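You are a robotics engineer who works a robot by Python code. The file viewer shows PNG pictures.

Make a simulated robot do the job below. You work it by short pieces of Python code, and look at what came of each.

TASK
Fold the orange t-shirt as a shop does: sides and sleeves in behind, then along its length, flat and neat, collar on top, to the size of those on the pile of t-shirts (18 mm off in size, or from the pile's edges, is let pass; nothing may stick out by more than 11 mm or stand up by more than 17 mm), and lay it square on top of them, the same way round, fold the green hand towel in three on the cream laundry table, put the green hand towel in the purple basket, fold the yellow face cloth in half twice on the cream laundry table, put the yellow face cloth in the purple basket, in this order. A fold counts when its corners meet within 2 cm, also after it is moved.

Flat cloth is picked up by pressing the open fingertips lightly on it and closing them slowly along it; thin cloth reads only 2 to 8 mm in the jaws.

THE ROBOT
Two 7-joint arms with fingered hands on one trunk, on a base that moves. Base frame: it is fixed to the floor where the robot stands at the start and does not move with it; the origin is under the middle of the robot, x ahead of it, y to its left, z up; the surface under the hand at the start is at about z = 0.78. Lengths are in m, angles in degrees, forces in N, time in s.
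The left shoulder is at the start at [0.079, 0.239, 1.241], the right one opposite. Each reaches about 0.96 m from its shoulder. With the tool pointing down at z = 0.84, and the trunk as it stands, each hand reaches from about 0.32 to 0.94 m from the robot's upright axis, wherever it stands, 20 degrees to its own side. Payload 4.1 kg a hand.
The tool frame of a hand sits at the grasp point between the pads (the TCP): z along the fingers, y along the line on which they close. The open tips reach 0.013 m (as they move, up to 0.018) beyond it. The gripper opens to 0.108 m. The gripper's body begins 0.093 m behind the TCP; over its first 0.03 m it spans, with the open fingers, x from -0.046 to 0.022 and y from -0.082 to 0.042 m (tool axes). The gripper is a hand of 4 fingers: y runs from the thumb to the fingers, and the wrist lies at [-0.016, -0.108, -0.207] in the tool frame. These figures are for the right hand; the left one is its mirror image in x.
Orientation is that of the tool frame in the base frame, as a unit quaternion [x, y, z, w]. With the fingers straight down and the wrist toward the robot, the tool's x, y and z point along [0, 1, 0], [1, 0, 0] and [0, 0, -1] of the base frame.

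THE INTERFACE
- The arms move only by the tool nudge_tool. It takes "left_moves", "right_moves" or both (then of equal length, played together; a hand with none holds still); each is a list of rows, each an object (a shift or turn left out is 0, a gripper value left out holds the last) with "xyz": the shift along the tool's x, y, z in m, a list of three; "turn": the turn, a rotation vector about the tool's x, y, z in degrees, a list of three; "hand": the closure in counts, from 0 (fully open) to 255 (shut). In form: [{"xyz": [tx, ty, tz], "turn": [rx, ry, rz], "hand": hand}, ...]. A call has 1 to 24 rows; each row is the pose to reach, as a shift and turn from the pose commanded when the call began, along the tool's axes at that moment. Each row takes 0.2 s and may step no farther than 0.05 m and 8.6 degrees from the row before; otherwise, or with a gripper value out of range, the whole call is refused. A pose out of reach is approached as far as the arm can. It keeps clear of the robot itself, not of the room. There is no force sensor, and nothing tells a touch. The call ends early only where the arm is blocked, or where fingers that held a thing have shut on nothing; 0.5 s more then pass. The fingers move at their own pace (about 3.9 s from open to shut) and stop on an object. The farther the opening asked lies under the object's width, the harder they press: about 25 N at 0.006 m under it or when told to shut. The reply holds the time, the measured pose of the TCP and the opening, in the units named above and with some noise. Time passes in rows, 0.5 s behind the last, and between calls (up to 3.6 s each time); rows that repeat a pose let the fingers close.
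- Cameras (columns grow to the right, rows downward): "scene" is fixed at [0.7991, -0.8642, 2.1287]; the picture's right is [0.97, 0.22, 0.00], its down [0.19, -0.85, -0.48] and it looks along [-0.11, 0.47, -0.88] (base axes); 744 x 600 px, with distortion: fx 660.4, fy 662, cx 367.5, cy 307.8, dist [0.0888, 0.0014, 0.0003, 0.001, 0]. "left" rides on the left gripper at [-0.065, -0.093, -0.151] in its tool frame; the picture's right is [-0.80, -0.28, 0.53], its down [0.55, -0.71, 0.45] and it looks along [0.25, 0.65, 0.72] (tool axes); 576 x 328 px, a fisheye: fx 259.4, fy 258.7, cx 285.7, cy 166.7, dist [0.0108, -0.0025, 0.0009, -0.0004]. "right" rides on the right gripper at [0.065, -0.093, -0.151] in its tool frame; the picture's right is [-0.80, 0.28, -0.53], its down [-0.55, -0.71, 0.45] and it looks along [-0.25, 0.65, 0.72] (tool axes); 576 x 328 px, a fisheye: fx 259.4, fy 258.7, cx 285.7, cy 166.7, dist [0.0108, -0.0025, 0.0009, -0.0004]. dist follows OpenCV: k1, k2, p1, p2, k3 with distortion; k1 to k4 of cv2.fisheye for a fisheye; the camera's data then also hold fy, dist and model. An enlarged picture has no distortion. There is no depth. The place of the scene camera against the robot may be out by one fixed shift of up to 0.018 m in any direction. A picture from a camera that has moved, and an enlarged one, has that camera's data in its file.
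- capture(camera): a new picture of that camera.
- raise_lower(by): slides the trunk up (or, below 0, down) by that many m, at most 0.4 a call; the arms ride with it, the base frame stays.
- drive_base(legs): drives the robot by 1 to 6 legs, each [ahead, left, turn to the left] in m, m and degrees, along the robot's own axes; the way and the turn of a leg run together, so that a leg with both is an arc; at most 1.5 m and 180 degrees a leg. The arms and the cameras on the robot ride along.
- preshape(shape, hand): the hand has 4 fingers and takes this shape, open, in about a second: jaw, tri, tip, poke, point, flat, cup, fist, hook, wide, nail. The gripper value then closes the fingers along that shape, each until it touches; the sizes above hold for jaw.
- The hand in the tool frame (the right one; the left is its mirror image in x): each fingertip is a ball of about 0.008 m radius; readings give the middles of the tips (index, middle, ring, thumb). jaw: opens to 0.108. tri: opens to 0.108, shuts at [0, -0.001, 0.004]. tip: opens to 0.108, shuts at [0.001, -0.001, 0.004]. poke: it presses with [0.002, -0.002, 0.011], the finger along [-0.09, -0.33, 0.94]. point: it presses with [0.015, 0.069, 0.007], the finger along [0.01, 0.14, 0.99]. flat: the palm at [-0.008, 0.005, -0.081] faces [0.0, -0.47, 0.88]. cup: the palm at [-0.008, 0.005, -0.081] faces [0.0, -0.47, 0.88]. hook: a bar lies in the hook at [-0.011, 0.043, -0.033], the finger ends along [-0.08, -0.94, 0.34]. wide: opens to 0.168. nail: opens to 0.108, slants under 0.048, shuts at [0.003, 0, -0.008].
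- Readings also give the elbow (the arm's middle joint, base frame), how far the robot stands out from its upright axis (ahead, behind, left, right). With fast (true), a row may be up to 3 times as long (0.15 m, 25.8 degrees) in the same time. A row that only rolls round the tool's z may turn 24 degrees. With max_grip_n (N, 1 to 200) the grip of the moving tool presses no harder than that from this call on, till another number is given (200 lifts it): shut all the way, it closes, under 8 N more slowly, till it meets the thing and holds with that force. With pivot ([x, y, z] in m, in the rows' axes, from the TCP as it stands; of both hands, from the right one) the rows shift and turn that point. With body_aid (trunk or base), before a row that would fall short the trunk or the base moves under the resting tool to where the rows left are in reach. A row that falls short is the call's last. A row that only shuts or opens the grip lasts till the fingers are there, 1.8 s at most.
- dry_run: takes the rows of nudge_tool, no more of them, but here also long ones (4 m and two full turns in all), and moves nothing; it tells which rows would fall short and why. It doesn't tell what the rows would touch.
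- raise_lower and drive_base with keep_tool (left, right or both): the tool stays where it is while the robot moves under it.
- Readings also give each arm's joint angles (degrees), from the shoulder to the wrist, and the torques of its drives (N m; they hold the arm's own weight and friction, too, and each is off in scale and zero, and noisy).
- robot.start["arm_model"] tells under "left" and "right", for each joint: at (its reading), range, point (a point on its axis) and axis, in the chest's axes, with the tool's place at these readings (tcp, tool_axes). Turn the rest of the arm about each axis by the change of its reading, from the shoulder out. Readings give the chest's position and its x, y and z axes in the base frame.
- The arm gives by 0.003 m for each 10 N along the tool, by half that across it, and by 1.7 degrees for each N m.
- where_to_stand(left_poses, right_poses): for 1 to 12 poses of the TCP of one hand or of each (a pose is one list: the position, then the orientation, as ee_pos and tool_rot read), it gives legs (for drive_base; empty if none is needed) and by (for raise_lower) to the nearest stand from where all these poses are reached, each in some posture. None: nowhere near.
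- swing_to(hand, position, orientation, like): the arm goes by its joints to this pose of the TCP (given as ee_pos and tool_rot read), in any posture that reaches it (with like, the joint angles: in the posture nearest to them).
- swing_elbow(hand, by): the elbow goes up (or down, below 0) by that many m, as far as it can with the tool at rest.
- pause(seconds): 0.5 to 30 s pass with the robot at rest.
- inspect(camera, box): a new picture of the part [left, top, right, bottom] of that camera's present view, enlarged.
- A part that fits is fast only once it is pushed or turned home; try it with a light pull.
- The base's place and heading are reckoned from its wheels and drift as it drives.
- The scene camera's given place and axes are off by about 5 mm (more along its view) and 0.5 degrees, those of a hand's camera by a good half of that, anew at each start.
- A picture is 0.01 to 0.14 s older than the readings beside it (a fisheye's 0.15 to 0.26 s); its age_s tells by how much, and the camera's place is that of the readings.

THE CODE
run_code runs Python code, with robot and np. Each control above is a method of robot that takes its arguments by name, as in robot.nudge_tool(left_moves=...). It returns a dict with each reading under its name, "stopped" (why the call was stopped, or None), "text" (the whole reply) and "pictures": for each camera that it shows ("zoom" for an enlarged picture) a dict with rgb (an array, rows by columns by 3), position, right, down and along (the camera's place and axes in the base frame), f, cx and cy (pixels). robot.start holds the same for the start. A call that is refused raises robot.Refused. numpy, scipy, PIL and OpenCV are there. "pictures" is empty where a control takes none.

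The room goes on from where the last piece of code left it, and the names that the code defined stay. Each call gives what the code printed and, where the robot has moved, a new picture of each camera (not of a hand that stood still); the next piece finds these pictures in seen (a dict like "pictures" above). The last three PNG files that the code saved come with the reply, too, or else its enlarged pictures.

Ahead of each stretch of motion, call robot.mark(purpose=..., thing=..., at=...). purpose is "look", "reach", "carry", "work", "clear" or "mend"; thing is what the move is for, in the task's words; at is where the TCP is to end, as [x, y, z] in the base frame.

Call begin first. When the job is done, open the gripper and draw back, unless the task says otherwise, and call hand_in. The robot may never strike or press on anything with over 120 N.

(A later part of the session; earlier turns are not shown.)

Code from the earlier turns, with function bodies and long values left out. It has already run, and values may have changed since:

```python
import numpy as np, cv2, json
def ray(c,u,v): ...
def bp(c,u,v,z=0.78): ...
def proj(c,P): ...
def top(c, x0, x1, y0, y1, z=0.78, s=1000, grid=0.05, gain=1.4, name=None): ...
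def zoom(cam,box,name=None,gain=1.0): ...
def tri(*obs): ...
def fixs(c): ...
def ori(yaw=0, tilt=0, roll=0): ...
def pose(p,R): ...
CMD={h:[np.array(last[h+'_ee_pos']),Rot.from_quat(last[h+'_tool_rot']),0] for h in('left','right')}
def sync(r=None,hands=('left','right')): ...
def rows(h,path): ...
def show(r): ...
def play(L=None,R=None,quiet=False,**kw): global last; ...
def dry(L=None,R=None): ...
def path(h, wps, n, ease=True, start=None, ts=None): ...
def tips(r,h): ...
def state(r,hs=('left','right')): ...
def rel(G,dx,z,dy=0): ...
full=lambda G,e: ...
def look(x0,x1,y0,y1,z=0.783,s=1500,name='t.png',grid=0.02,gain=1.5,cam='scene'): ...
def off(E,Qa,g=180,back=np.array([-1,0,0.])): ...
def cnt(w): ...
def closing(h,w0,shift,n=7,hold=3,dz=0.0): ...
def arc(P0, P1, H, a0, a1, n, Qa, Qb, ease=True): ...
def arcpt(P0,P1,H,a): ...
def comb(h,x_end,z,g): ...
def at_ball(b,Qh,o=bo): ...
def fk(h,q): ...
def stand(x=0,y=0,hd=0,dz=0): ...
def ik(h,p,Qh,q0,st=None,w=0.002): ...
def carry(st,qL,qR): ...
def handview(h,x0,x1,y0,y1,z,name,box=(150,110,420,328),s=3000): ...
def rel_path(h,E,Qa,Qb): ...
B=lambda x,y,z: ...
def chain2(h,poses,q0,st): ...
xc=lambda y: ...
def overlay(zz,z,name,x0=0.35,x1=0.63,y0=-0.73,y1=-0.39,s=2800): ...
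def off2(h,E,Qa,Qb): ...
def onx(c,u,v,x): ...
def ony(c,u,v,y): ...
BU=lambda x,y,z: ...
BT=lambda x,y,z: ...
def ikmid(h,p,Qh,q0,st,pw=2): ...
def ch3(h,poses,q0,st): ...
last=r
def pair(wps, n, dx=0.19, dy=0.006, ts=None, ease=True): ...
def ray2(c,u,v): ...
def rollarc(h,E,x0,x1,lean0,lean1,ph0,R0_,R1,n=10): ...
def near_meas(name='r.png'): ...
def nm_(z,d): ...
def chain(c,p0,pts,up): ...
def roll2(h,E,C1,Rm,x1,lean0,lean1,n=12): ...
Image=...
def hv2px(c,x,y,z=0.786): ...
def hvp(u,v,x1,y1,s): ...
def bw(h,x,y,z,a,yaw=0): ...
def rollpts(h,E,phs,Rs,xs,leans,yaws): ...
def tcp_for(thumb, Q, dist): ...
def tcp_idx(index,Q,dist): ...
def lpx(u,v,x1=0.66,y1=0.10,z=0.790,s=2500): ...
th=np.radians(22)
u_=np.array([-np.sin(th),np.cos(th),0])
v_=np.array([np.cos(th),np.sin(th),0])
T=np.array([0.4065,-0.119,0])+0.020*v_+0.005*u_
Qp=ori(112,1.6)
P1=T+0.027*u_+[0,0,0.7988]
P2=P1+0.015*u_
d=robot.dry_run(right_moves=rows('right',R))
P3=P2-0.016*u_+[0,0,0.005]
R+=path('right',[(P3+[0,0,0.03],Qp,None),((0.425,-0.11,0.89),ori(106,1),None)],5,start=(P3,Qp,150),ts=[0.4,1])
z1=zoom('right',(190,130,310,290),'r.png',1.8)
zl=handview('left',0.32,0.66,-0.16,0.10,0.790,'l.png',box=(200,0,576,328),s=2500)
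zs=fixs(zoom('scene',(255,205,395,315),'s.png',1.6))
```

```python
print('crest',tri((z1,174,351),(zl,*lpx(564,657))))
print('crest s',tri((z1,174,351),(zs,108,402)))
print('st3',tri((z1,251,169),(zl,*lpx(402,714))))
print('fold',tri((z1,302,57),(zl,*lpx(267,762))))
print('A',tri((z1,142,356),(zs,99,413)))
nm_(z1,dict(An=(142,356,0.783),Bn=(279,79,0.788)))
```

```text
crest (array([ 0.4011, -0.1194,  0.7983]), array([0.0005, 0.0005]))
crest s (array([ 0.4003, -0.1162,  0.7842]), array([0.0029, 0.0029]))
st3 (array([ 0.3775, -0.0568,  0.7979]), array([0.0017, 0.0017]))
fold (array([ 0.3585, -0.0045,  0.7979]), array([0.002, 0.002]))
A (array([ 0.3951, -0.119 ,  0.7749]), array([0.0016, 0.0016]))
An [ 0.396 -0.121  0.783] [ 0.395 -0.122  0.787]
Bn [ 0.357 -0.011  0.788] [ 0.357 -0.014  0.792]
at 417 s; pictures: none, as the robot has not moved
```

```python
qr=np.array(last['right_joint angles']);ql=np.array(last['left_joint angles']);print(qr,ql)
st=stand(0.028,-0.066,3.7,0.08)
def W(h,q,st):
    a,B,J=fk(h,q);c,Rc=st
    p=Rc@a+c;Rm=Rc@B;s=1 if h=='right' else -1
    return p,p+Rm@[0.065*s,-0.093,-0.151],p+Rm@[-0.016*s,-0.108,-0.207],Rc@J[3]+c
for tgt in ((0.41,-0.09,0.93),(0.42,-0.16,0.95)):
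    q1,e,el=ikmid('right',tgt,ori(22,0),[4,20,-59,129,-17,-94,41],st);print(tgt,np.round(q1),e)
    for u in np.linspace(0,1,7): print('  ',[np.round(x,2) for x in W('right',qr+(q1-qr)*u,st)])
for S in ((0.14,-0.16,-15,0.08),(0.15,-0.21,-8,0.08),(0.15,-0.21,-8,0.0)):
    st=stand(*S);print(S)
    ch3('right',[((0.723,-0.615,0.95),ori(93,-10)),((0.723,-0.615,0.82),ori(93,-15))],[20,30,-40,90,70,-70,-60],st)
    ch3('left',[((0.713,-0.435,0.95),ori(-87,-10)),((0.713,-0.435,0.82),ori(-87,-15))],[69,32,-88,62,-55,72,72],st)
```

```text
[  29.8   41.1  -38.4  115.3 -100.5   78.4  134.9] [  85.7   38.1 -110.4   85.4  -51.7   27.1  126.9]
(0.41, -0.09, 0.93) [  4.  15. -56. 138. -12. -98.  37.] 0.0014972265977298252
   [array([ 0.42, -0.11,  0.97]), array([ 0.38, -0.22,  1.12]), array([ 0.46, -0.22,  1.17]), array([ 0.34, -0.51,  1.08])]
   [array([0.39, 0.  , 1.06]), array([ 0.35, -0.17,  1.11]), array([ 0.43, -0.2 ,  1.16]), array([ 0.31, -0.49,  1.04])]
   [array([0.42, 0.04, 1.16]), array([ 0.34, -0.12,  1.13]), array([ 0.4 , -0.19,  1.16]), array([ 0.29, -0.47,  1.02])]
   [array([0.49, 0.02, 1.2 ]), array([ 0.34, -0.09,  1.15]), array([ 0.38, -0.18,  1.15]), array([ 0.26, -0.45,  0.99])]
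   [array([ 0.54, -0.02,  1.15]), array([ 0.36, -0.07,  1.15]), array([ 0.36, -0.17,  1.15]), array([ 0.23, -0.42,  0.97])]
   [array([ 0.52, -0.06,  1.03]), array([ 0.35, -0.06,  1.12]), array([ 0.34, -0.16,  1.14]), array([ 0.19, -0.4 ,  0.96])]
   [array([ 0.41, -0.09,  0.93]), array([ 0.3 , -0.06,  1.08]), array([ 0.32, -0.15,  1.14]), array([ 0.16, -0.37,  0.94])]
(0.42, -0.16, 0.95) [-13. -16. -26. 142. -17. -98. -13.] 0.01041733391933484
   [array([ 0.42, -0.11,  0.97]), array([ 0.38, -0.22,  1.12]), array([ 0.46, -0.22,  1.17]), array([ 0.34, -0.51,  1.08])]
   [array([0.4 , 0.02, 1.09]), array([ 0.36, -0.16,  1.11]), array([ 0.43, -0.2 ,  1.17]), array([ 0.3 , -0.46,  1.02])]
   [array([0.45, 0.03, 1.23]), array([ 0.36, -0.11,  1.14]), array([ 0.4 , -0.19,  1.17]), array([ 0.25, -0.41,  0.98])]
   [array([ 0.54, -0.05,  1.27]), array([ 0.38, -0.09,  1.18]), array([ 0.38, -0.19,  1.18]), array([ 0.2 , -0.36,  0.95])]
   [array([ 0.59, -0.15,  1.18]), array([ 0.4 , -0.11,  1.16]), array([ 0.36, -0.2 ,  1.17]), array([ 0.15, -0.3 ,  0.94])]
   [array([ 0.54, -0.18,  1.04]), array([ 0.38, -0.12,  1.12]), array([ 0.34, -0.21,  1.17]), array([ 0.1 , -0.24,  0.94])]
   [array([ 0.42, -0.16,  0.95]), array([ 0.31, -0.13,  1.1 ]), array([ 0.33, -0.22,  1.16]), array([ 0.06, -0.18,  0.96])]
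(0.14, -0.16, -15, 0.08)
   r [ 0.72 -0.62  0.95] [ 61.  48. -59.  71. 103. -80. -79.] e0.0 [ 0.4  -0.7   1.23]
   r [ 0.72 -0.62  0.82] [ 54.  37. -58.  58.  90. -74. -86.] e0.0 [ 0.42 -0.65  1.16]
   l [ 0.71 -0.44  0.95] [ 82.  19. -92.  60. -76.  44. 158.] e0.0 [ 0.65 -0.06  1.28]
   l [ 0.71 -0.44  0.82] [ 69.   7. -86.  38. -84.  46. 146.] e0.0 [ 0.61 -0.1   1.18]
(0.15, -0.21, -8, 0.08)
   r [ 0.72 -0.62  0.95] [ 54.  59. -58.  88. 103. -73. -69.] e0.0 [ 0.42 -0.77  1.24]
   r [ 0.72 -0.62  0.82] [ 47.  49. -60.  78.  90. -68. -73.] e0.0 [ 0.42 -0.73  1.16]
   l [ 0.71 -0.44  0.95] [ 83.  17. -93.  63. -75.  43. 156.] e0.0 [ 0.65 -0.06  1.28]
   l [ 0.71 -0.44  0.82] [ 69.   6. -87.  43. -85.  47. 146.] e0.0 [ 0.6  -0.1   1.17]
(0.15, -0.21, -8, 0.0)
   r [ 0.72 -0.62  0.95] [ 61.  65. -59.  92. 109. -76. -65.] e0.0 [ 0.41 -0.78  1.21]
   r [ 0.72 -0.62  0.82] [ 52.  56. -62.  87.  95. -70. -67.] e0.0 [ 0.42 -0.75  1.14]
   l [ 0.71 -0.44  0.95] [  95.   21. -101.   69.  -62.   41.  156.] e0.0 [ 0.65 -0.06  1.28]
   l [ 0.71 -0.44  0.82] [ 78.  12. -90.  54. -82.  49. 154.] e0.0 [ 0.63 -0.08  1.16]
at 417 s; pictures: none, as the robot has not moved
```

```python
robot.mark(purpose='reach',thing='green hand towel',at=[0.585,0.008,0.87])
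r=robot.raise_lower(by=0.08);last=r;sync(r);show(r)
L=path('left',[((0.600,0.005,0.925),ori(-125,-2),146),((0.592,0.010,0.875),ori(-162,1.8),142)],12)
d=robot.dry_run(left_moves=rows('left',L));print(d['text'][:100])
if 'every row' in d['text']:
    r=play(L,None);print(r['left_joint angles'])
    z3=zoom('left',(200,150,400,328),'l2.png',2.4)
```

```text
left [0.591, -0.0288, 0.9453] err mm [0. 0. 0.] rot [0. 0. 0.] w 0.0346 elbow [0.4599, 0.317, 1.331]
right [0.4248, -0.1105, 0.9684] err mm [0. 0. 0.] rot [0. 0. 0.] w 0.0454 elbow [0.336, -0.501, 1.076]
t 418.6 out [0.68, 0.29, 0.44, 0.54] chest [0.033, -0.0645, 1.3192]
every row is in reach
left fingertips at the last pose, as now bent (base frame): [[0.565, 0.01, 0.8
left [0.5909, 0.0088, 0.8758] err mm [-1.1 -1.2  0.8] rot [-0.1  0.2 -0. ] w 0.0483 elbow [0.467, 0.221, 1.222]
right [0.4243, -0.1106, 0.9691] err mm [-0.5 -0.1  0.7] rot [-0.  -0.   0.1] w 0.0454 elbow [0.336, -0.501, 1.076]
t 421.5 out [0.76, 0.29, 0.34, 0.54] chest [0.033, -0.0652, 1.3193]
[73.7, 19.9, -101.7, 45.1, -48.9, 85.1, 42.7]
at 421 s; pictures: scene, right, left, l2.png
```

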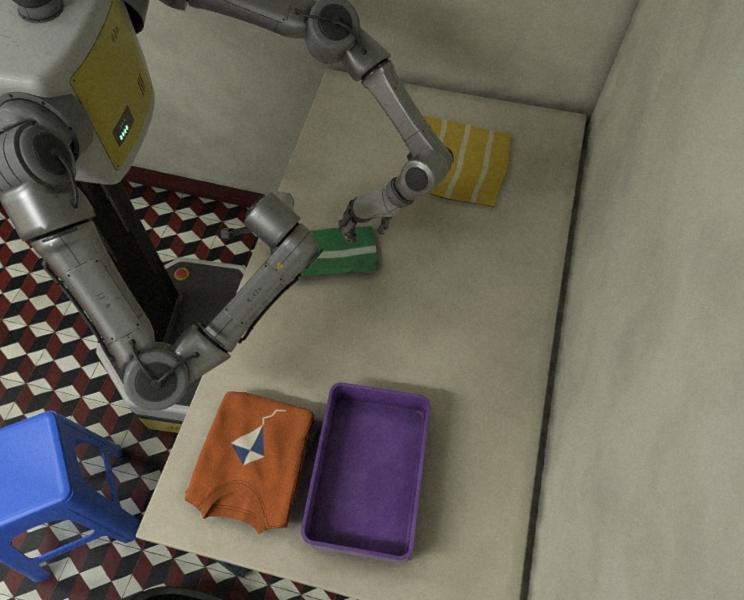

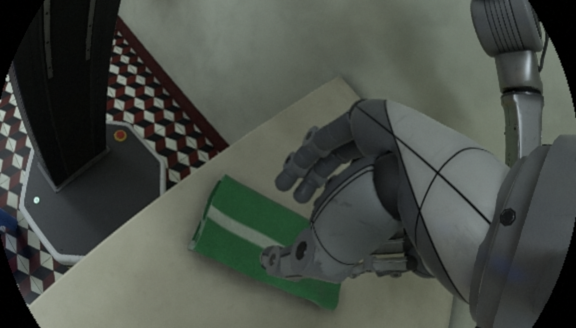

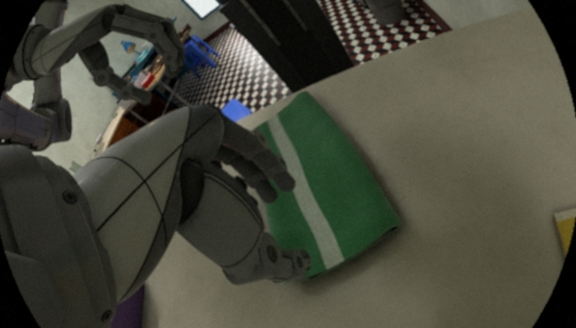

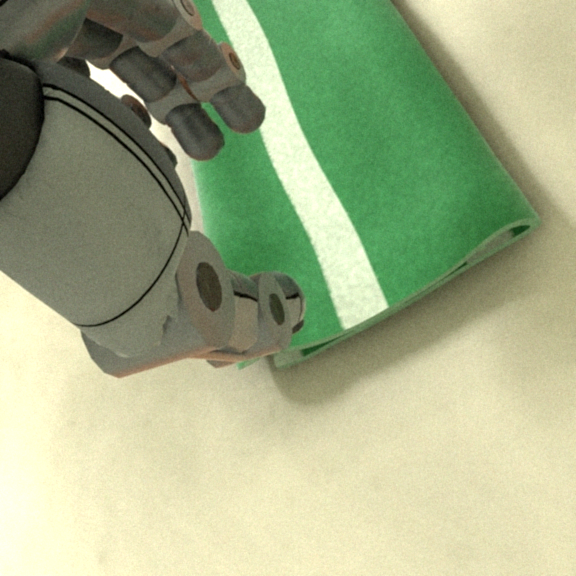

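```python
z3=zoom('left',(345,205,410,265),'l2.png',2.4)
z4=zoom('left',(275,245,345,300),'l3.png',2.4)
zs=fixs(zoom('scene',(355,218,390,280),'s.png',1.8))
```

```text
at 421 s; pictures: l2.png, l3.png, s.png
```

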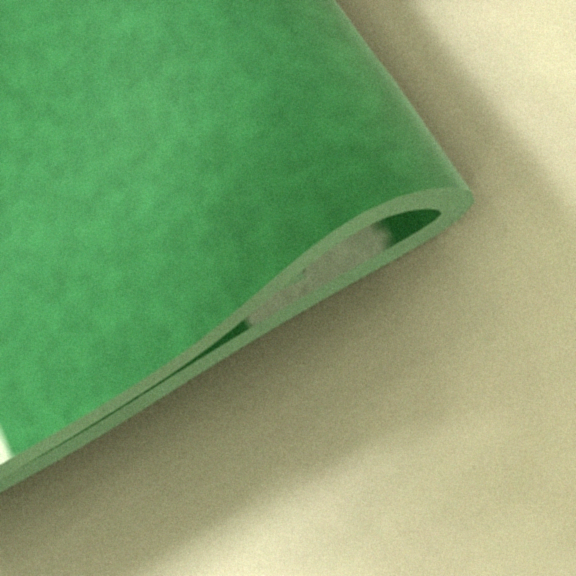

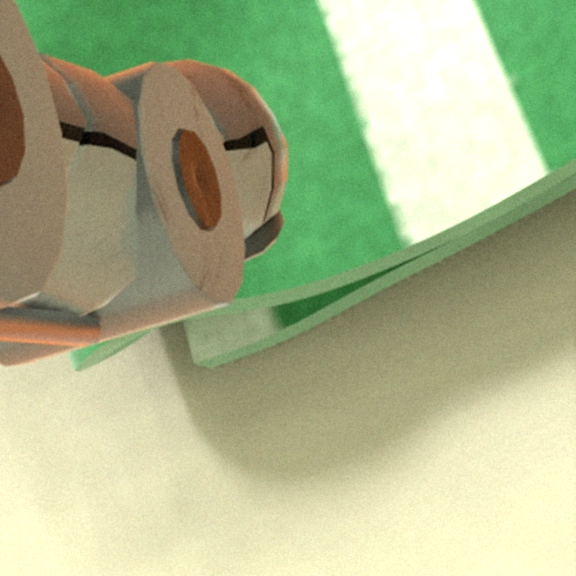

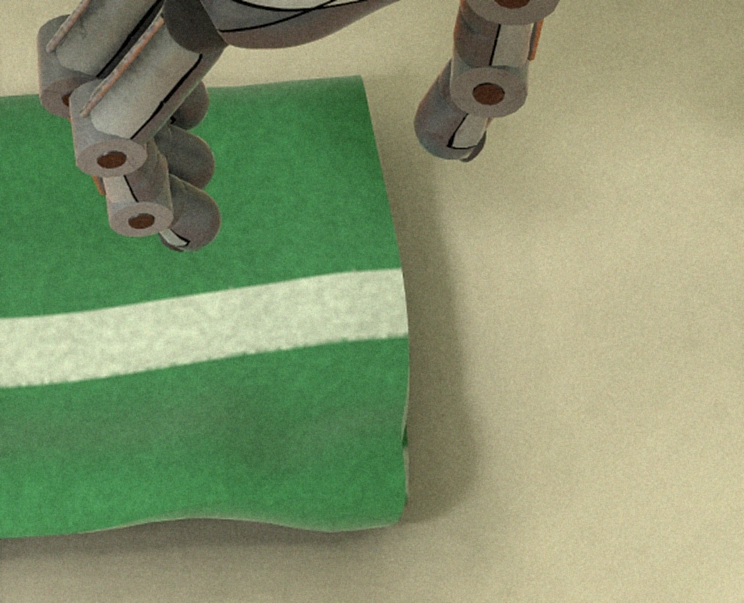

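```python
z5=zoom('left',(368,222,402,250))
a=z5['rgb'].astype(float);a=np.clip((a-20)*4.0,0,255).astype(np.uint8);Image.fromarray(a).save('l4.png')
nm_(z3,dict(speck=(297,279,0.786),st2out=(248,324,0.784),st2in=(390,243,0.784),fold=(472,197,0.789),st3=(10,456,0.794)))
nm_(z4,dict(Afar=(203,364,0.783),crest=(77,367,0.79),st3a=(547,170,0.794),st3b=(408,243,0.794)))
print('fold',tri((z3,465,190),(zs,360,77)),'st3',tri((z4,547,170),(zs,401,269)),'crest',tri((z4,77,367),(zs,398,522)),'A',tri((z4,205,365),(zs,407,507)))
print(z3['position'])
```

```text
speck [0.59  0.056 0.786] [0.592 0.057 0.79 ]
st2out [0.594 0.049 0.784] [0.595 0.049 0.788]
st2in [0.587 0.067 0.784] [0.589 0.068 0.788]
fold [0.585 0.078 0.789] [0.587 0.079 0.793]
st3 [0.608 0.019 0.794] [0.609 0.021 0.798]
Afar [ 0.623 -0.035  0.783] [ 0.623 -0.033  0.787]
crest [ 0.623 -0.05   0.79 ] [ 0.623 -0.047  0.794]
st3a [0.608 0.019 0.794] [0.609 0.021 0.798]
st3b [0.614 0.001 0.794] [0.615 0.002 0.798]
fold (array([0.5873, 0.0775, 0.7914]), array([0.0019, 0.0019])) st3 (array([0.6103, 0.0197, 0.7952]), array([0.0023, 0.0023])) crest (array([ 0.6249, -0.0499,  0.7899]), array([0.0023, 0.0023])) A (array([ 0.6244, -0.0375,  0.7775]), array([0.0025, 0.0025]))
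[0.664  0.1015 1.0235]
at 421 s; pictures: l4.png
```

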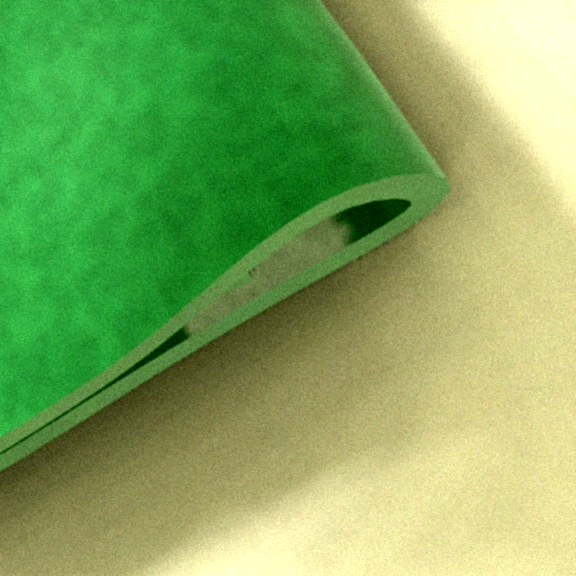

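```python
def avg(cam,box,n=10):
    zs_=[zoom(cam,box) for _ in range(n)];z=dict(zs_[0]);z['rgb']=np.mean([q['rgb'].astype(float) for q in zs_],0);return z
z5=avg('left',(366,222,402,254),12)
a=z5['rgb'];a=np.clip((a-15)*4.0,0,255).astype(np.uint8);I=Image.fromarray(a).crop((120,130,480,400)).resize((1080,810),Image.BICUBIC);I.save('l4.png')
z6=avg('left',(325,235,375,280),12)
a=z6['rgb'];a=np.clip((a-15)*3.5,0,255).astype(np.uint8);Image.fromarray(a).resize((900,900),Image.BICUBIC).save('l5.png')
```

```text
at 421 s; pictures: l4.png, l5.png
```

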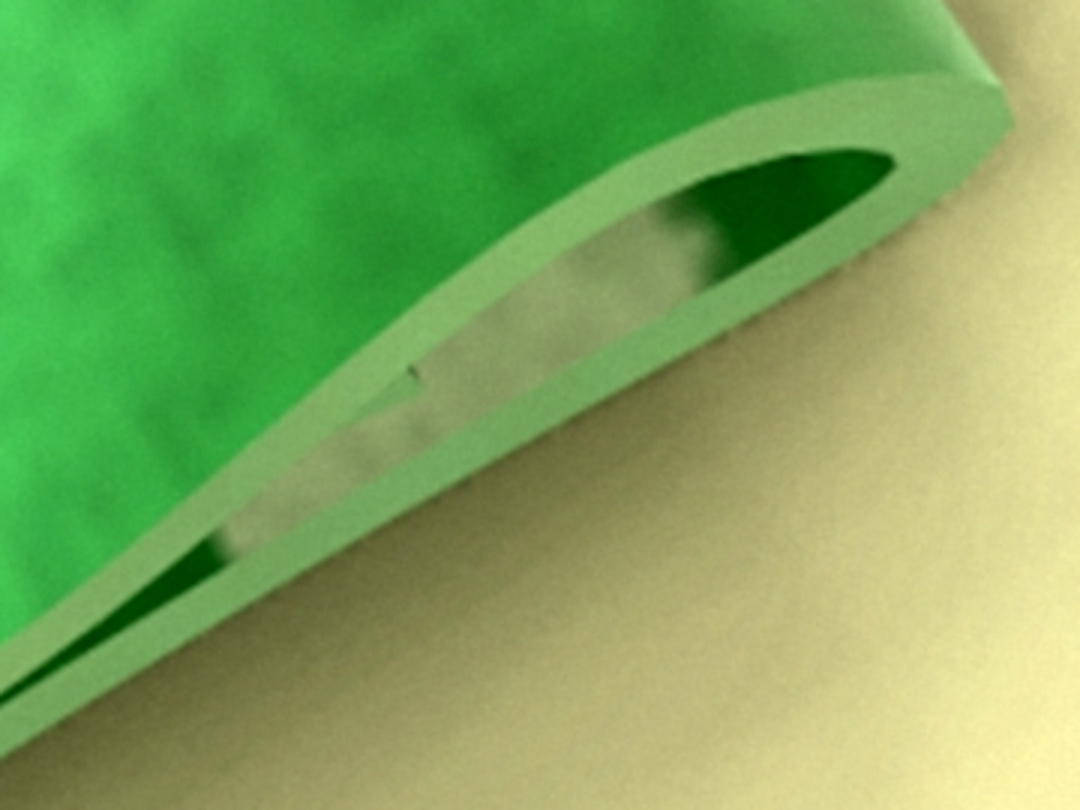

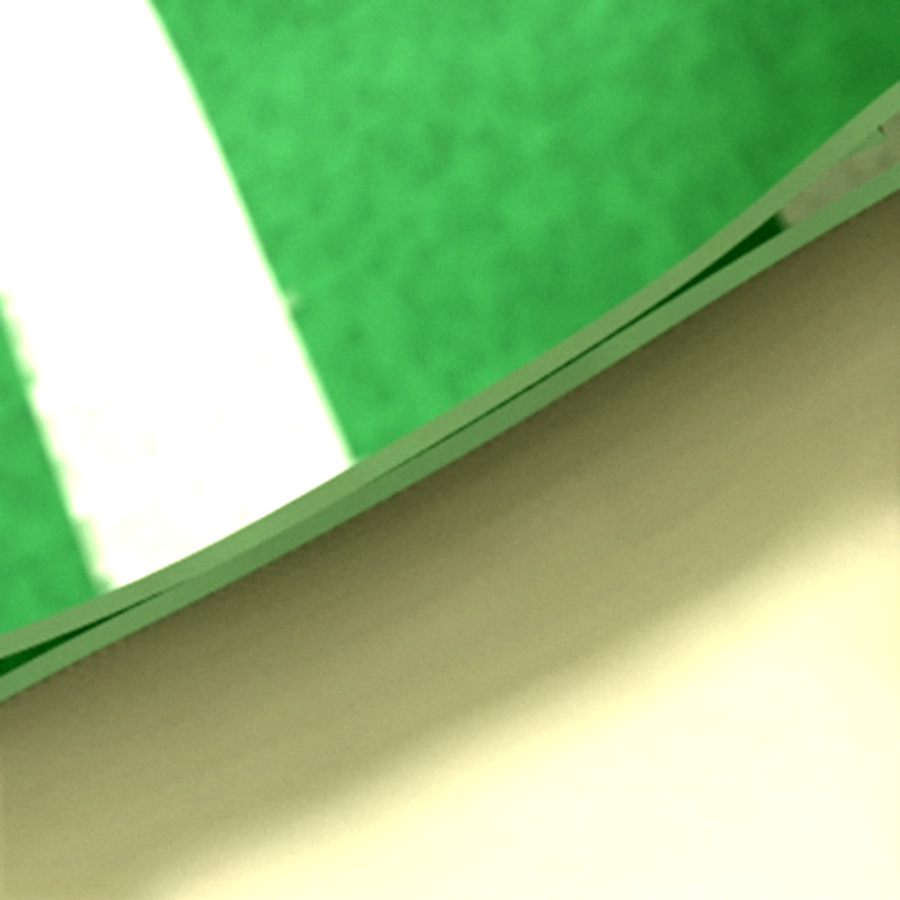

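```python
th=np.radians(18);a_=np.array([np.cos(th),np.sin(th),0]);u_=np.array([-np.sin(th),np.cos(th),0]);ez=np.array([0,0,1.])
zr=handview('right',0.32,0.66,-0.16,0.10,0.792,'r.png',box=(150,120,400,328),s=2500)
tipF=np.array([0.593,-0.058,0]);tipN=np.array([0.421,-0.111,0])
QLp=ori(-74,-3);QRp=ori(110,3.5)
PL=tipF+0.014*u_+0.7985*ez;PR=tipN+0.014*u_+0.7995*ez
for h,P,Q in(('left',PL,QLp),('right',PR,QRp)):
    print(h,np.round(P,4),'finger',np.round(P+Q.apply([0,0.026,0.004])-0.008*ez,4),'thumb',np.round(P+Q.apply([0,-0.026,0.003])-0.008*ez,4))
robot.mark(purpose='mend',thing='green hand towel',at=[float(x) for x in np.round(PL,3)])
L=path('left',[(PL+0.055*ez+0.004*a_,ori(-100,-1),160),(PL+0.028*ez,QLp,168)],13,ts=[0.7,1])
R=path('right',[(PR+0.028*ez,QRp,168)],13)
d=robot.dry_run(left_moves=rows('left',L),right_moves=rows('right',R));print(d['text'][:100])
if 'every row' in d['text']:
    r=play(L,R)
    zl=handview('left',0.32,0.66,-0.16,0.10,0.792,'l.png',box=(200,0,576,328),s=2500)
    zr2=handview('right',0.32,0.66,-0.16,0.10,0.792,'r2.png',box=(150,100,480,328),s=2500)
```

```text
left [ 0.5887 -0.0447  0.7985] finger [ 0.5958 -0.0694  0.7851] thumb [ 0.5815 -0.0196  0.7889]
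right [ 0.4167 -0.0977  0.7995] finger [ 0.4077 -0.0731  0.7891] thumb [ 0.4255 -0.1219  0.7869]
WARN step left 0.008661114716106847 8.514212356508049
every row is in reach
left fingertips at the last pose, as now bent (base frame): [[0.588, -0.079, 0
left [0.5884, -0.0452, 0.827] err mm [-0.3 -0.5  0.5] rot [-0.5  0.1 -0.1] w 0.0384 elbow [0.46, 0.288, 1.25]
right [0.4164, -0.0978, 0.8291] err mm [-0.3 -0.1  1.6] rot [ 0.1  0.3 -0. ] w 0.0381 elbow [0.285, -0.482, 1.027]
t 425.2 out [0.65, 0.29, 0.41, 0.52] chest [0.0325, -0.0647, 1.3198]
at 425 s; pictures: scene, right, left, r.png, l.png, r2.png
```

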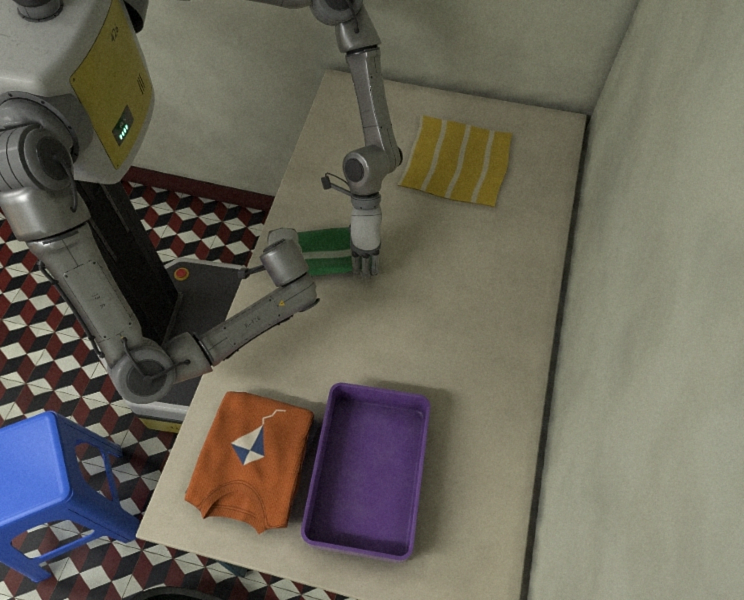

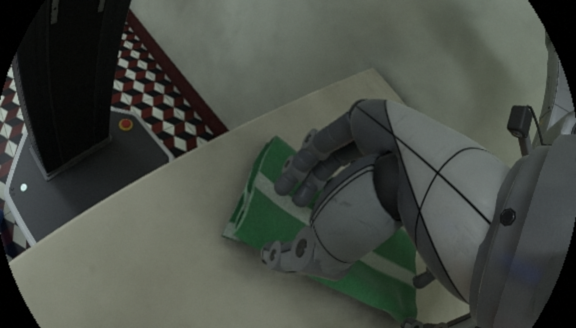

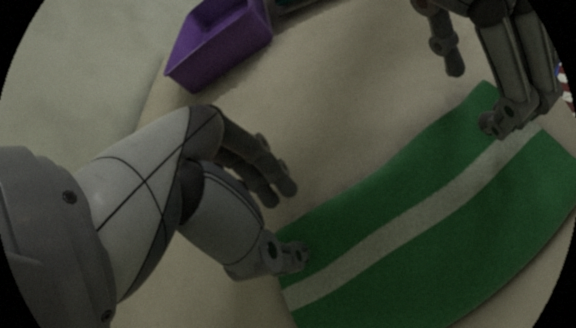

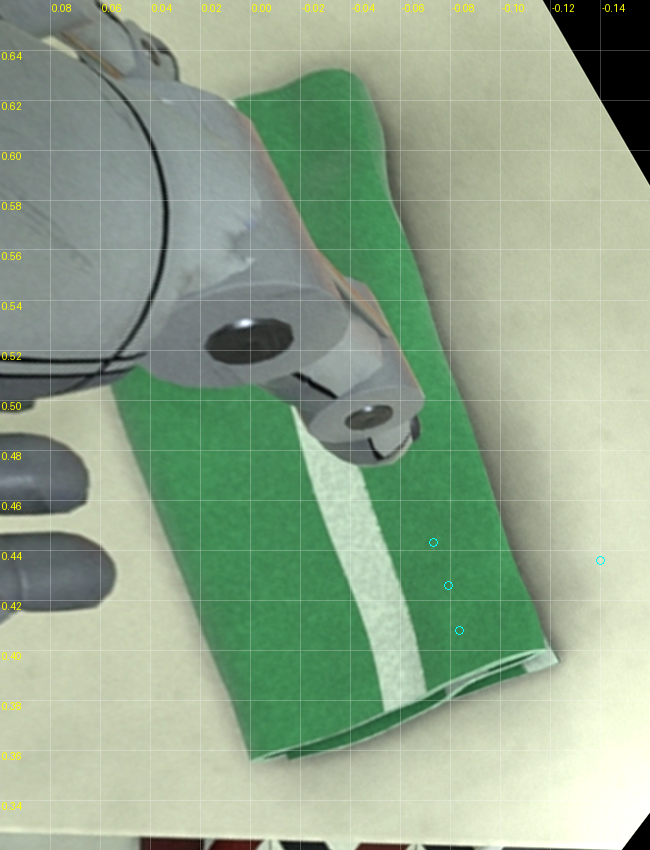

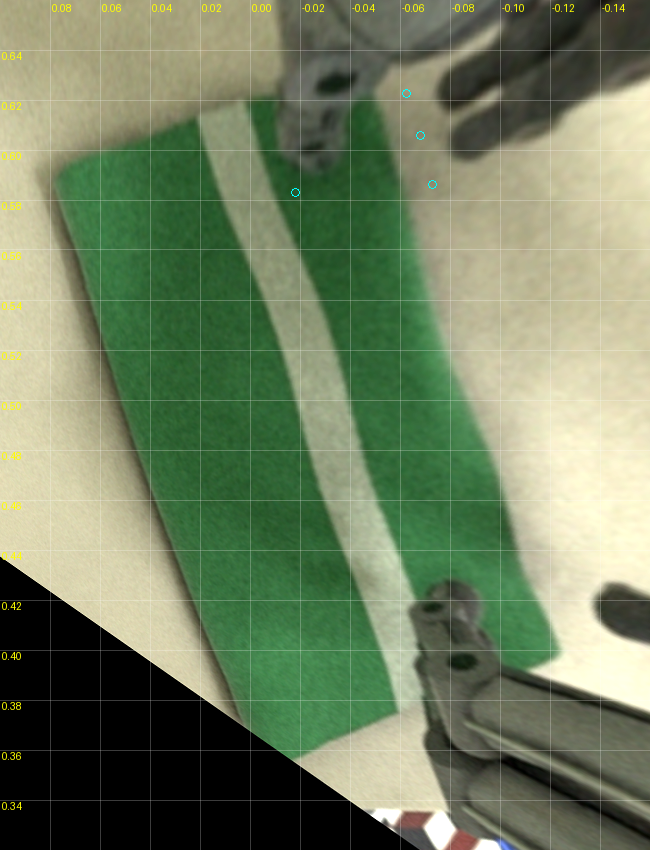

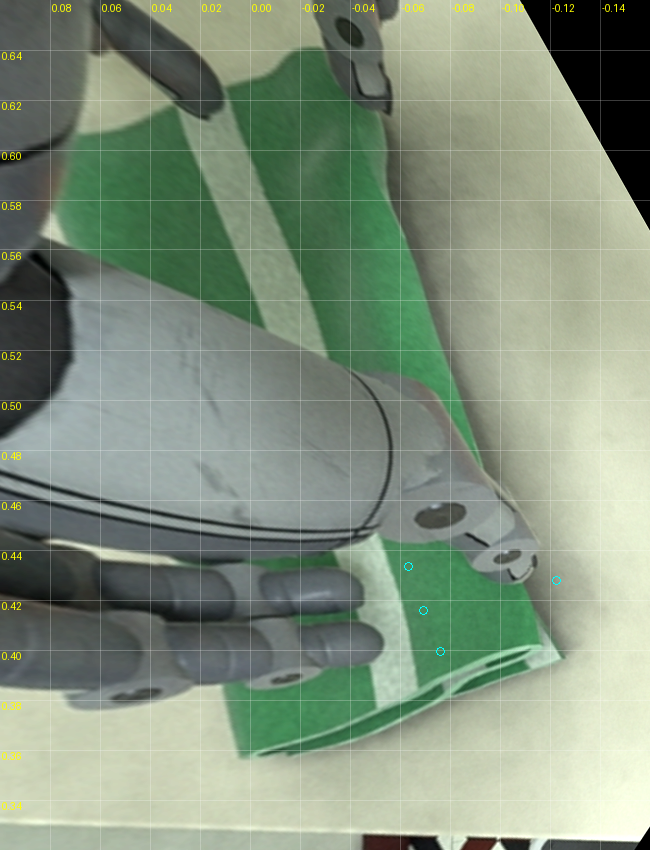

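```python
QLq=ori(-74,1.5);QRq=ori(110,2.5)
PL2=PL+0.015*u_+0.0003*ez;PR2=PR+0.015*u_-0.0005*ez
L=path('left',[(PL,QLp,None)],4)+path('left',[(PL2,QLq,255)],7,ease=False,start=(PL,QLp,168))+[(PL2,QLq,255)]
R=path('right',[(PR,QRp,None)],4)+path('right',[(PR2,QRq,255)],7,ease=False,start=(PR,QRp,168))+[(PR2,QRq,255)]
r=play(L,R,quiet=True,max_grip_n=14);state(r)
z0=zoom('right',(190,110,350,290),'r0.png',1.8)
L=path('left',[(PL2+0.024*ez+0.006*u_,ori(-74,0),None)],3);R=path('right',[(PR2+0.024*ez+0.006*u_,ori(110,0),None)],3)
r=play(L,R);state(r)
z1=zoom('right',(190,110,490,328),'r.png',1.8)
zs=fixs(zoom('scene',(255,205,395,315),'s.png',1.6))
```

```text
left z 0.8017 dz 2.9 w 0.0 tipz [0.7885 0.7878 0.7926 0.7886] loc [ 0.0058  0.0054  0.0087  0.0061  0.0017  0.0011 -0.0151  0.0047] tq [20.47, 6.92, 5.08, -0.92, 0.43, 0.07]
  right z 0.8022 dz 3.2 w 0.0 tipz [0.7891 0.7893 0.7933 0.7893] loc [ 0.0074  0.0055  0.0071  0.0052  0.0021  0.0008 -0.0156  0.0042] tq [15.4, 5.95, 6.9, 4.94, 0.76, 0.02]
left [0.5815, -0.0256, 0.8233] err mm [-0.7 -0.9  0.5] rot [-0.1 -0.   0.1] w 0.0 elbow [0.445, 0.319, 1.236]
right [0.41, -0.0774, 0.8245] err mm [-0.2  0.3  1.5] rot [-0.1  0.3 -0.2] w 0.0 elbow [0.297, -0.464, 1.024]
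t 429.4 out [0.63, 0.29, 0.44, 0.5] chest [0.0324, -0.0644, 1.3198]
  left z 0.8233 dz 0.5 w 0.0 tipz [0.8106 0.8103 0.8137 0.8111] loc [ 0.0041  0.0047  0.0077  0.005   0.001   0.0016 -0.0128  0.0042] tq [23.95, 8.17, 6.93, -0.17, 0.77, -0.28]
  right z 0.8245 dz 1.5 w 0.0 tipz [0.8115 0.8117 0.8157 0.8123] loc [ 0.0046  0.005   0.006   0.0047  0.0007  0.0006 -0.0131  0.0042] tq [17.57, 4.9, 8.0, 5.89, 1.38, -0.47]
at 430 s; pictures: scene, right, left, r0.png, r.png, s.png
```

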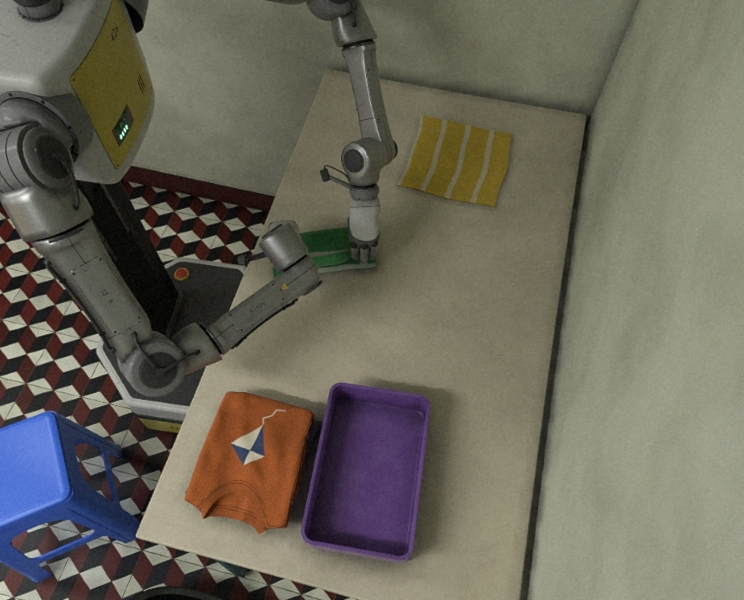

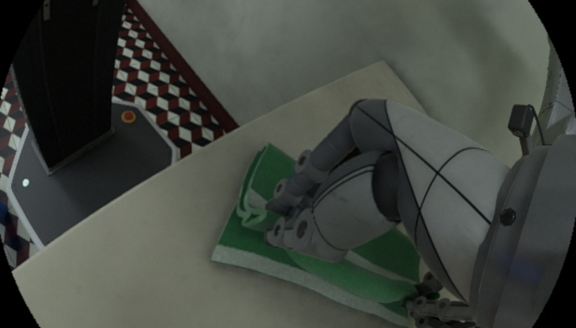

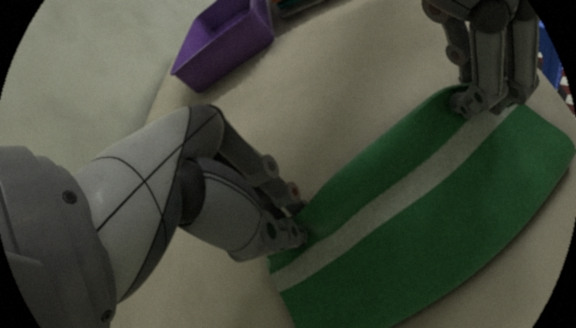

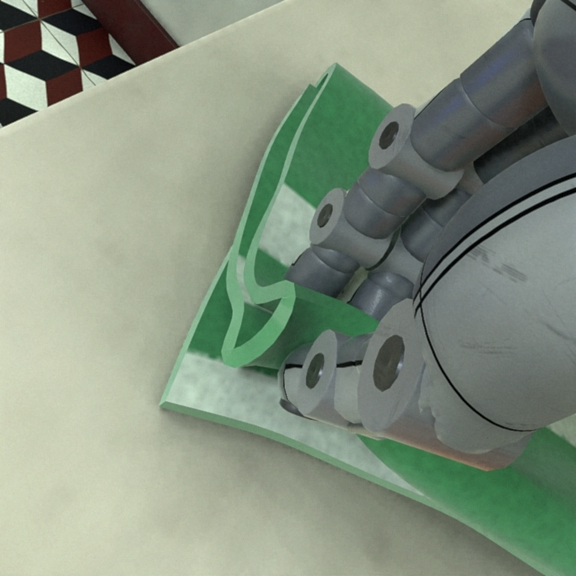

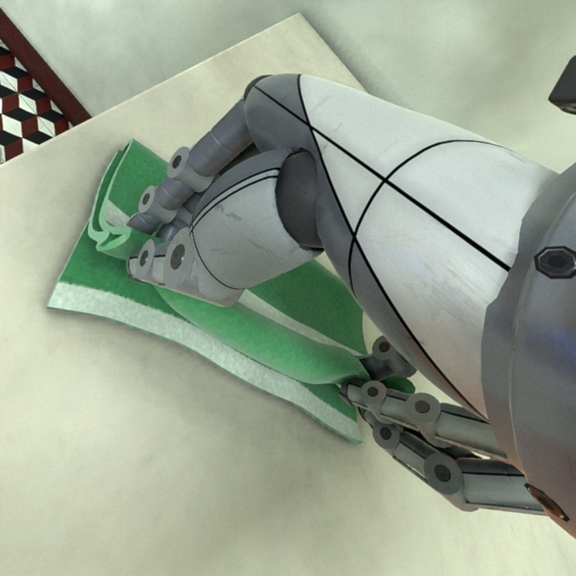

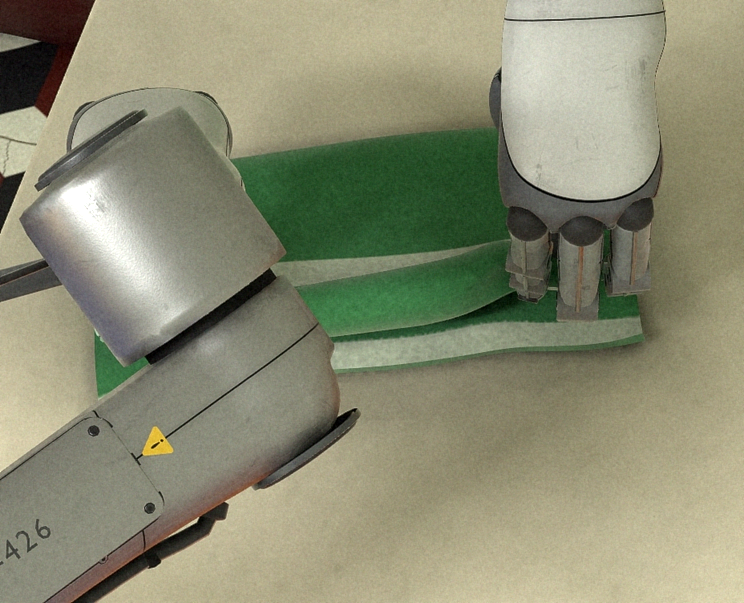

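```python
oL=np.array([0,-0.004,0.0045]);oR=np.array([0,-0.004,0.0045])
def pol(h,E,ph,R_,lean,lat=0,yaw=0):
    b=np.array([E[0],E[1],0.786])+R_*(np.cos(np.radians(ph))*u_+np.sin(np.radians(ph))*ez)+lat*a_
    Q=ori(-73+yaw,lean) if h=='left' else ori(109+yaw,-lean)
    return (at_ball(b,Q,oL if h=='left' else oR),Q,None)
EF=np.array([0.559,0.046]);EN=np.array([0.378,-0.003]);EFt=EF+0.018*u_[:2]
print([np.round(((CMD[h][0]+CMD[h][1].apply(o))[:2]-E)@np.array([a_[:2],u_[:2]]).T,4) for h,o,E in(('left',oL,EF),('right',oR,EN))])
ts=[0.25,0.5,0.75,1]
WL=[pol('left',EF,128,0.077,-3),pol('left',EF,100,0.076,0),pol('left',EF,72,0.080,3),pol('left',EFt,58,0.082,6)]
WR=[pol('right',EN,134,0.085,-3,0.006),pol('right',EN,110,0.081,0,0.005),pol('right',EN,86,0.080,2,0.004),pol('right',EN,62,0.081,4,0.004)]
print([round(np.linalg.norm(a[0]-b[0]),3) for a,b in zip(WL,WR)],np.linalg.norm(CMD['left'][0]-CMD['right'][0]))
robot.mark(purpose='mend',thing='green hand towel',at=[float(x) for x in np.round(WL[-1][0],3)])
L=path('left',WL,11,ts=ts);R=path('right',WR,11,ts=ts)
d=robot.dry_run(left_moves=rows('left',L),right_moves=rows('right',R));print(d['text'][:100])
if 'every row' in d['text']:
    r=play(L,R)
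    zr=handview('right',0.32,0.66,-0.14,0.16,0.786,'r.png',box=(60,60,500,328),s=2500)
    z2=zoom('right',(130,170,330,328),'r2.png',1.8)
    zs=fixs(zoom('scene',(255,185,395,295),'s.png',1.6))
```

```text
[array([ 0.0003, -0.0704]), array([ 0.0077, -0.085 ])]
[np.float64(0.181), np.float64(0.182), np.float64(0.183), np.float64(0.183)] 0.17998066562828346
every row is in reach
left fingertips at the last pose, as now bent (base frame): [[0.531, 0.092, 0.
left [0.54, 0.0998, 0.8603] err mm [-1.  -1.3 -0.1] rot [-0.3  0.3 -0.1] w 0.0 elbow [0.347, 0.455, 1.234]
right [0.3682, 0.0385, 0.8632] err mm [-0.5  0.   1.5] rot [ 0.2 -0.  -0.2] w 0.0 elbow [0.337, -0.365, 1.011]
t 433.0 out [0.58, 0.29, 0.58, 0.39] chest [0.032, -0.0629, 1.3199]
at 433 s; pictures: scene, right, left, r.png, r2.png, s.png
```

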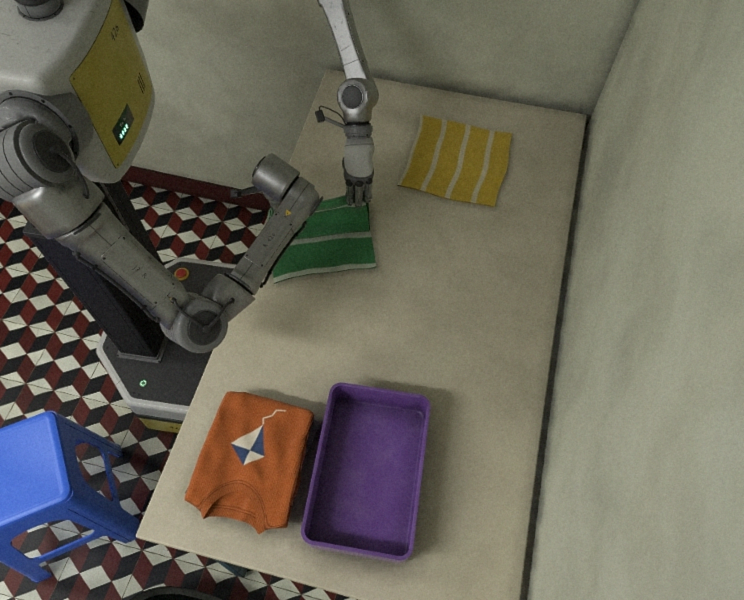

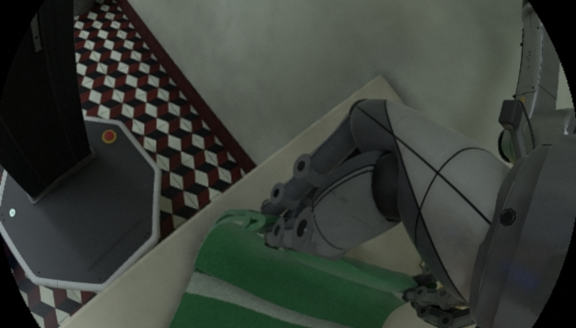

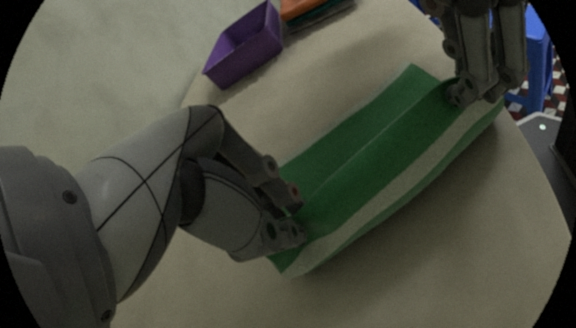

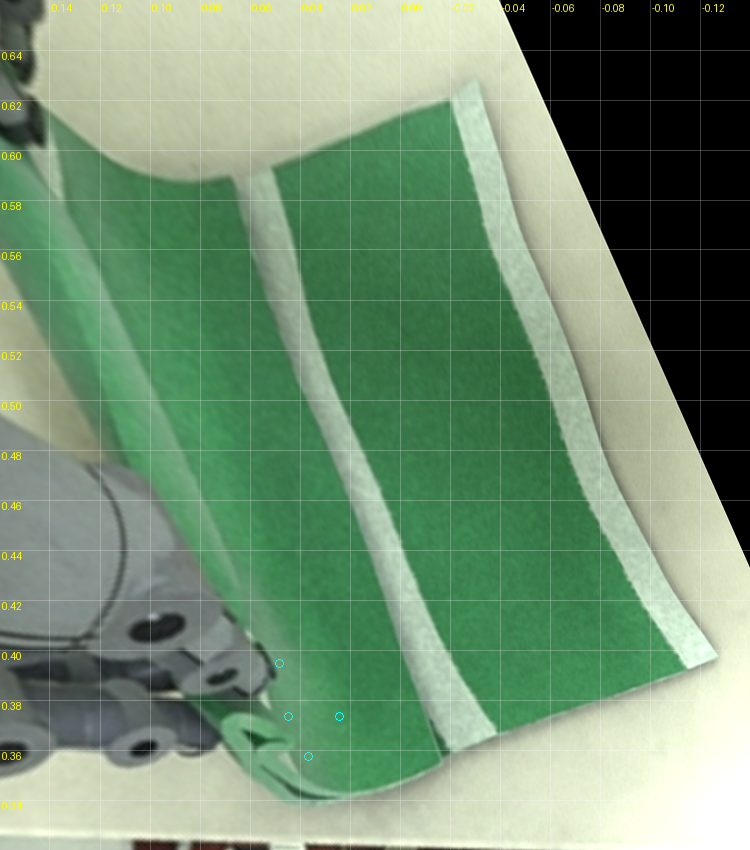

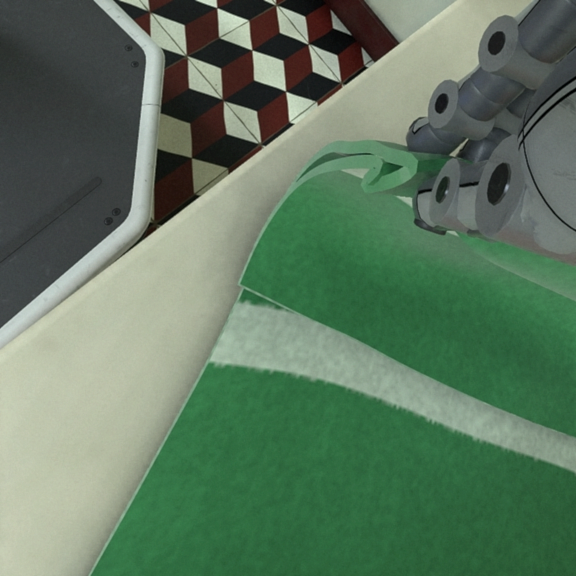

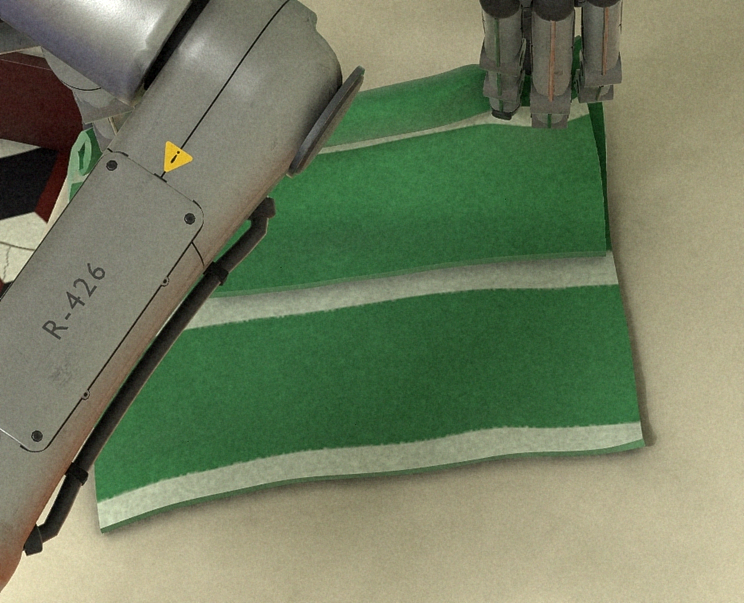

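```python
L=path('left',[(CMD['left'][0]+0.015*u_-0.003*ez,CMD['left'][1],None)],3);R=path('right',[(CMD['right'][0]+0.011*u_-0.002*ez,CMD['right'][1],None)],3)
r=play(L,R)
zr=handview('right',0.32,0.66,-0.14,0.16,0.786,'r.png',box=(60,60,500,328),s=2500)
z2=zoom('right',(150,230,250,328),'r2.png',1.8)
zs=fixs(zoom('scene',(335,195,395,275),'s.png',1.6))
```

```text
left [0.5355, 0.1143, 0.8578] err mm [-0.9 -1.1  0.4] rot [-0.3  0.3 -0.1] w 0.0 elbow [0.336, 0.464, 1.231]
right [0.3656, 0.0493, 0.8617] err mm [0.3 0.4 2. ] rot [ 0.2 -0.  -0.2] w 0.0 elbow [0.338, -0.355, 1.009]
t 434.1 out [0.57, 0.29, 0.59, 0.38] chest [0.0319, -0.0626, 1.3199]
at 434 s; pictures: scene, right, left, r.png, r2.png, s.png
```

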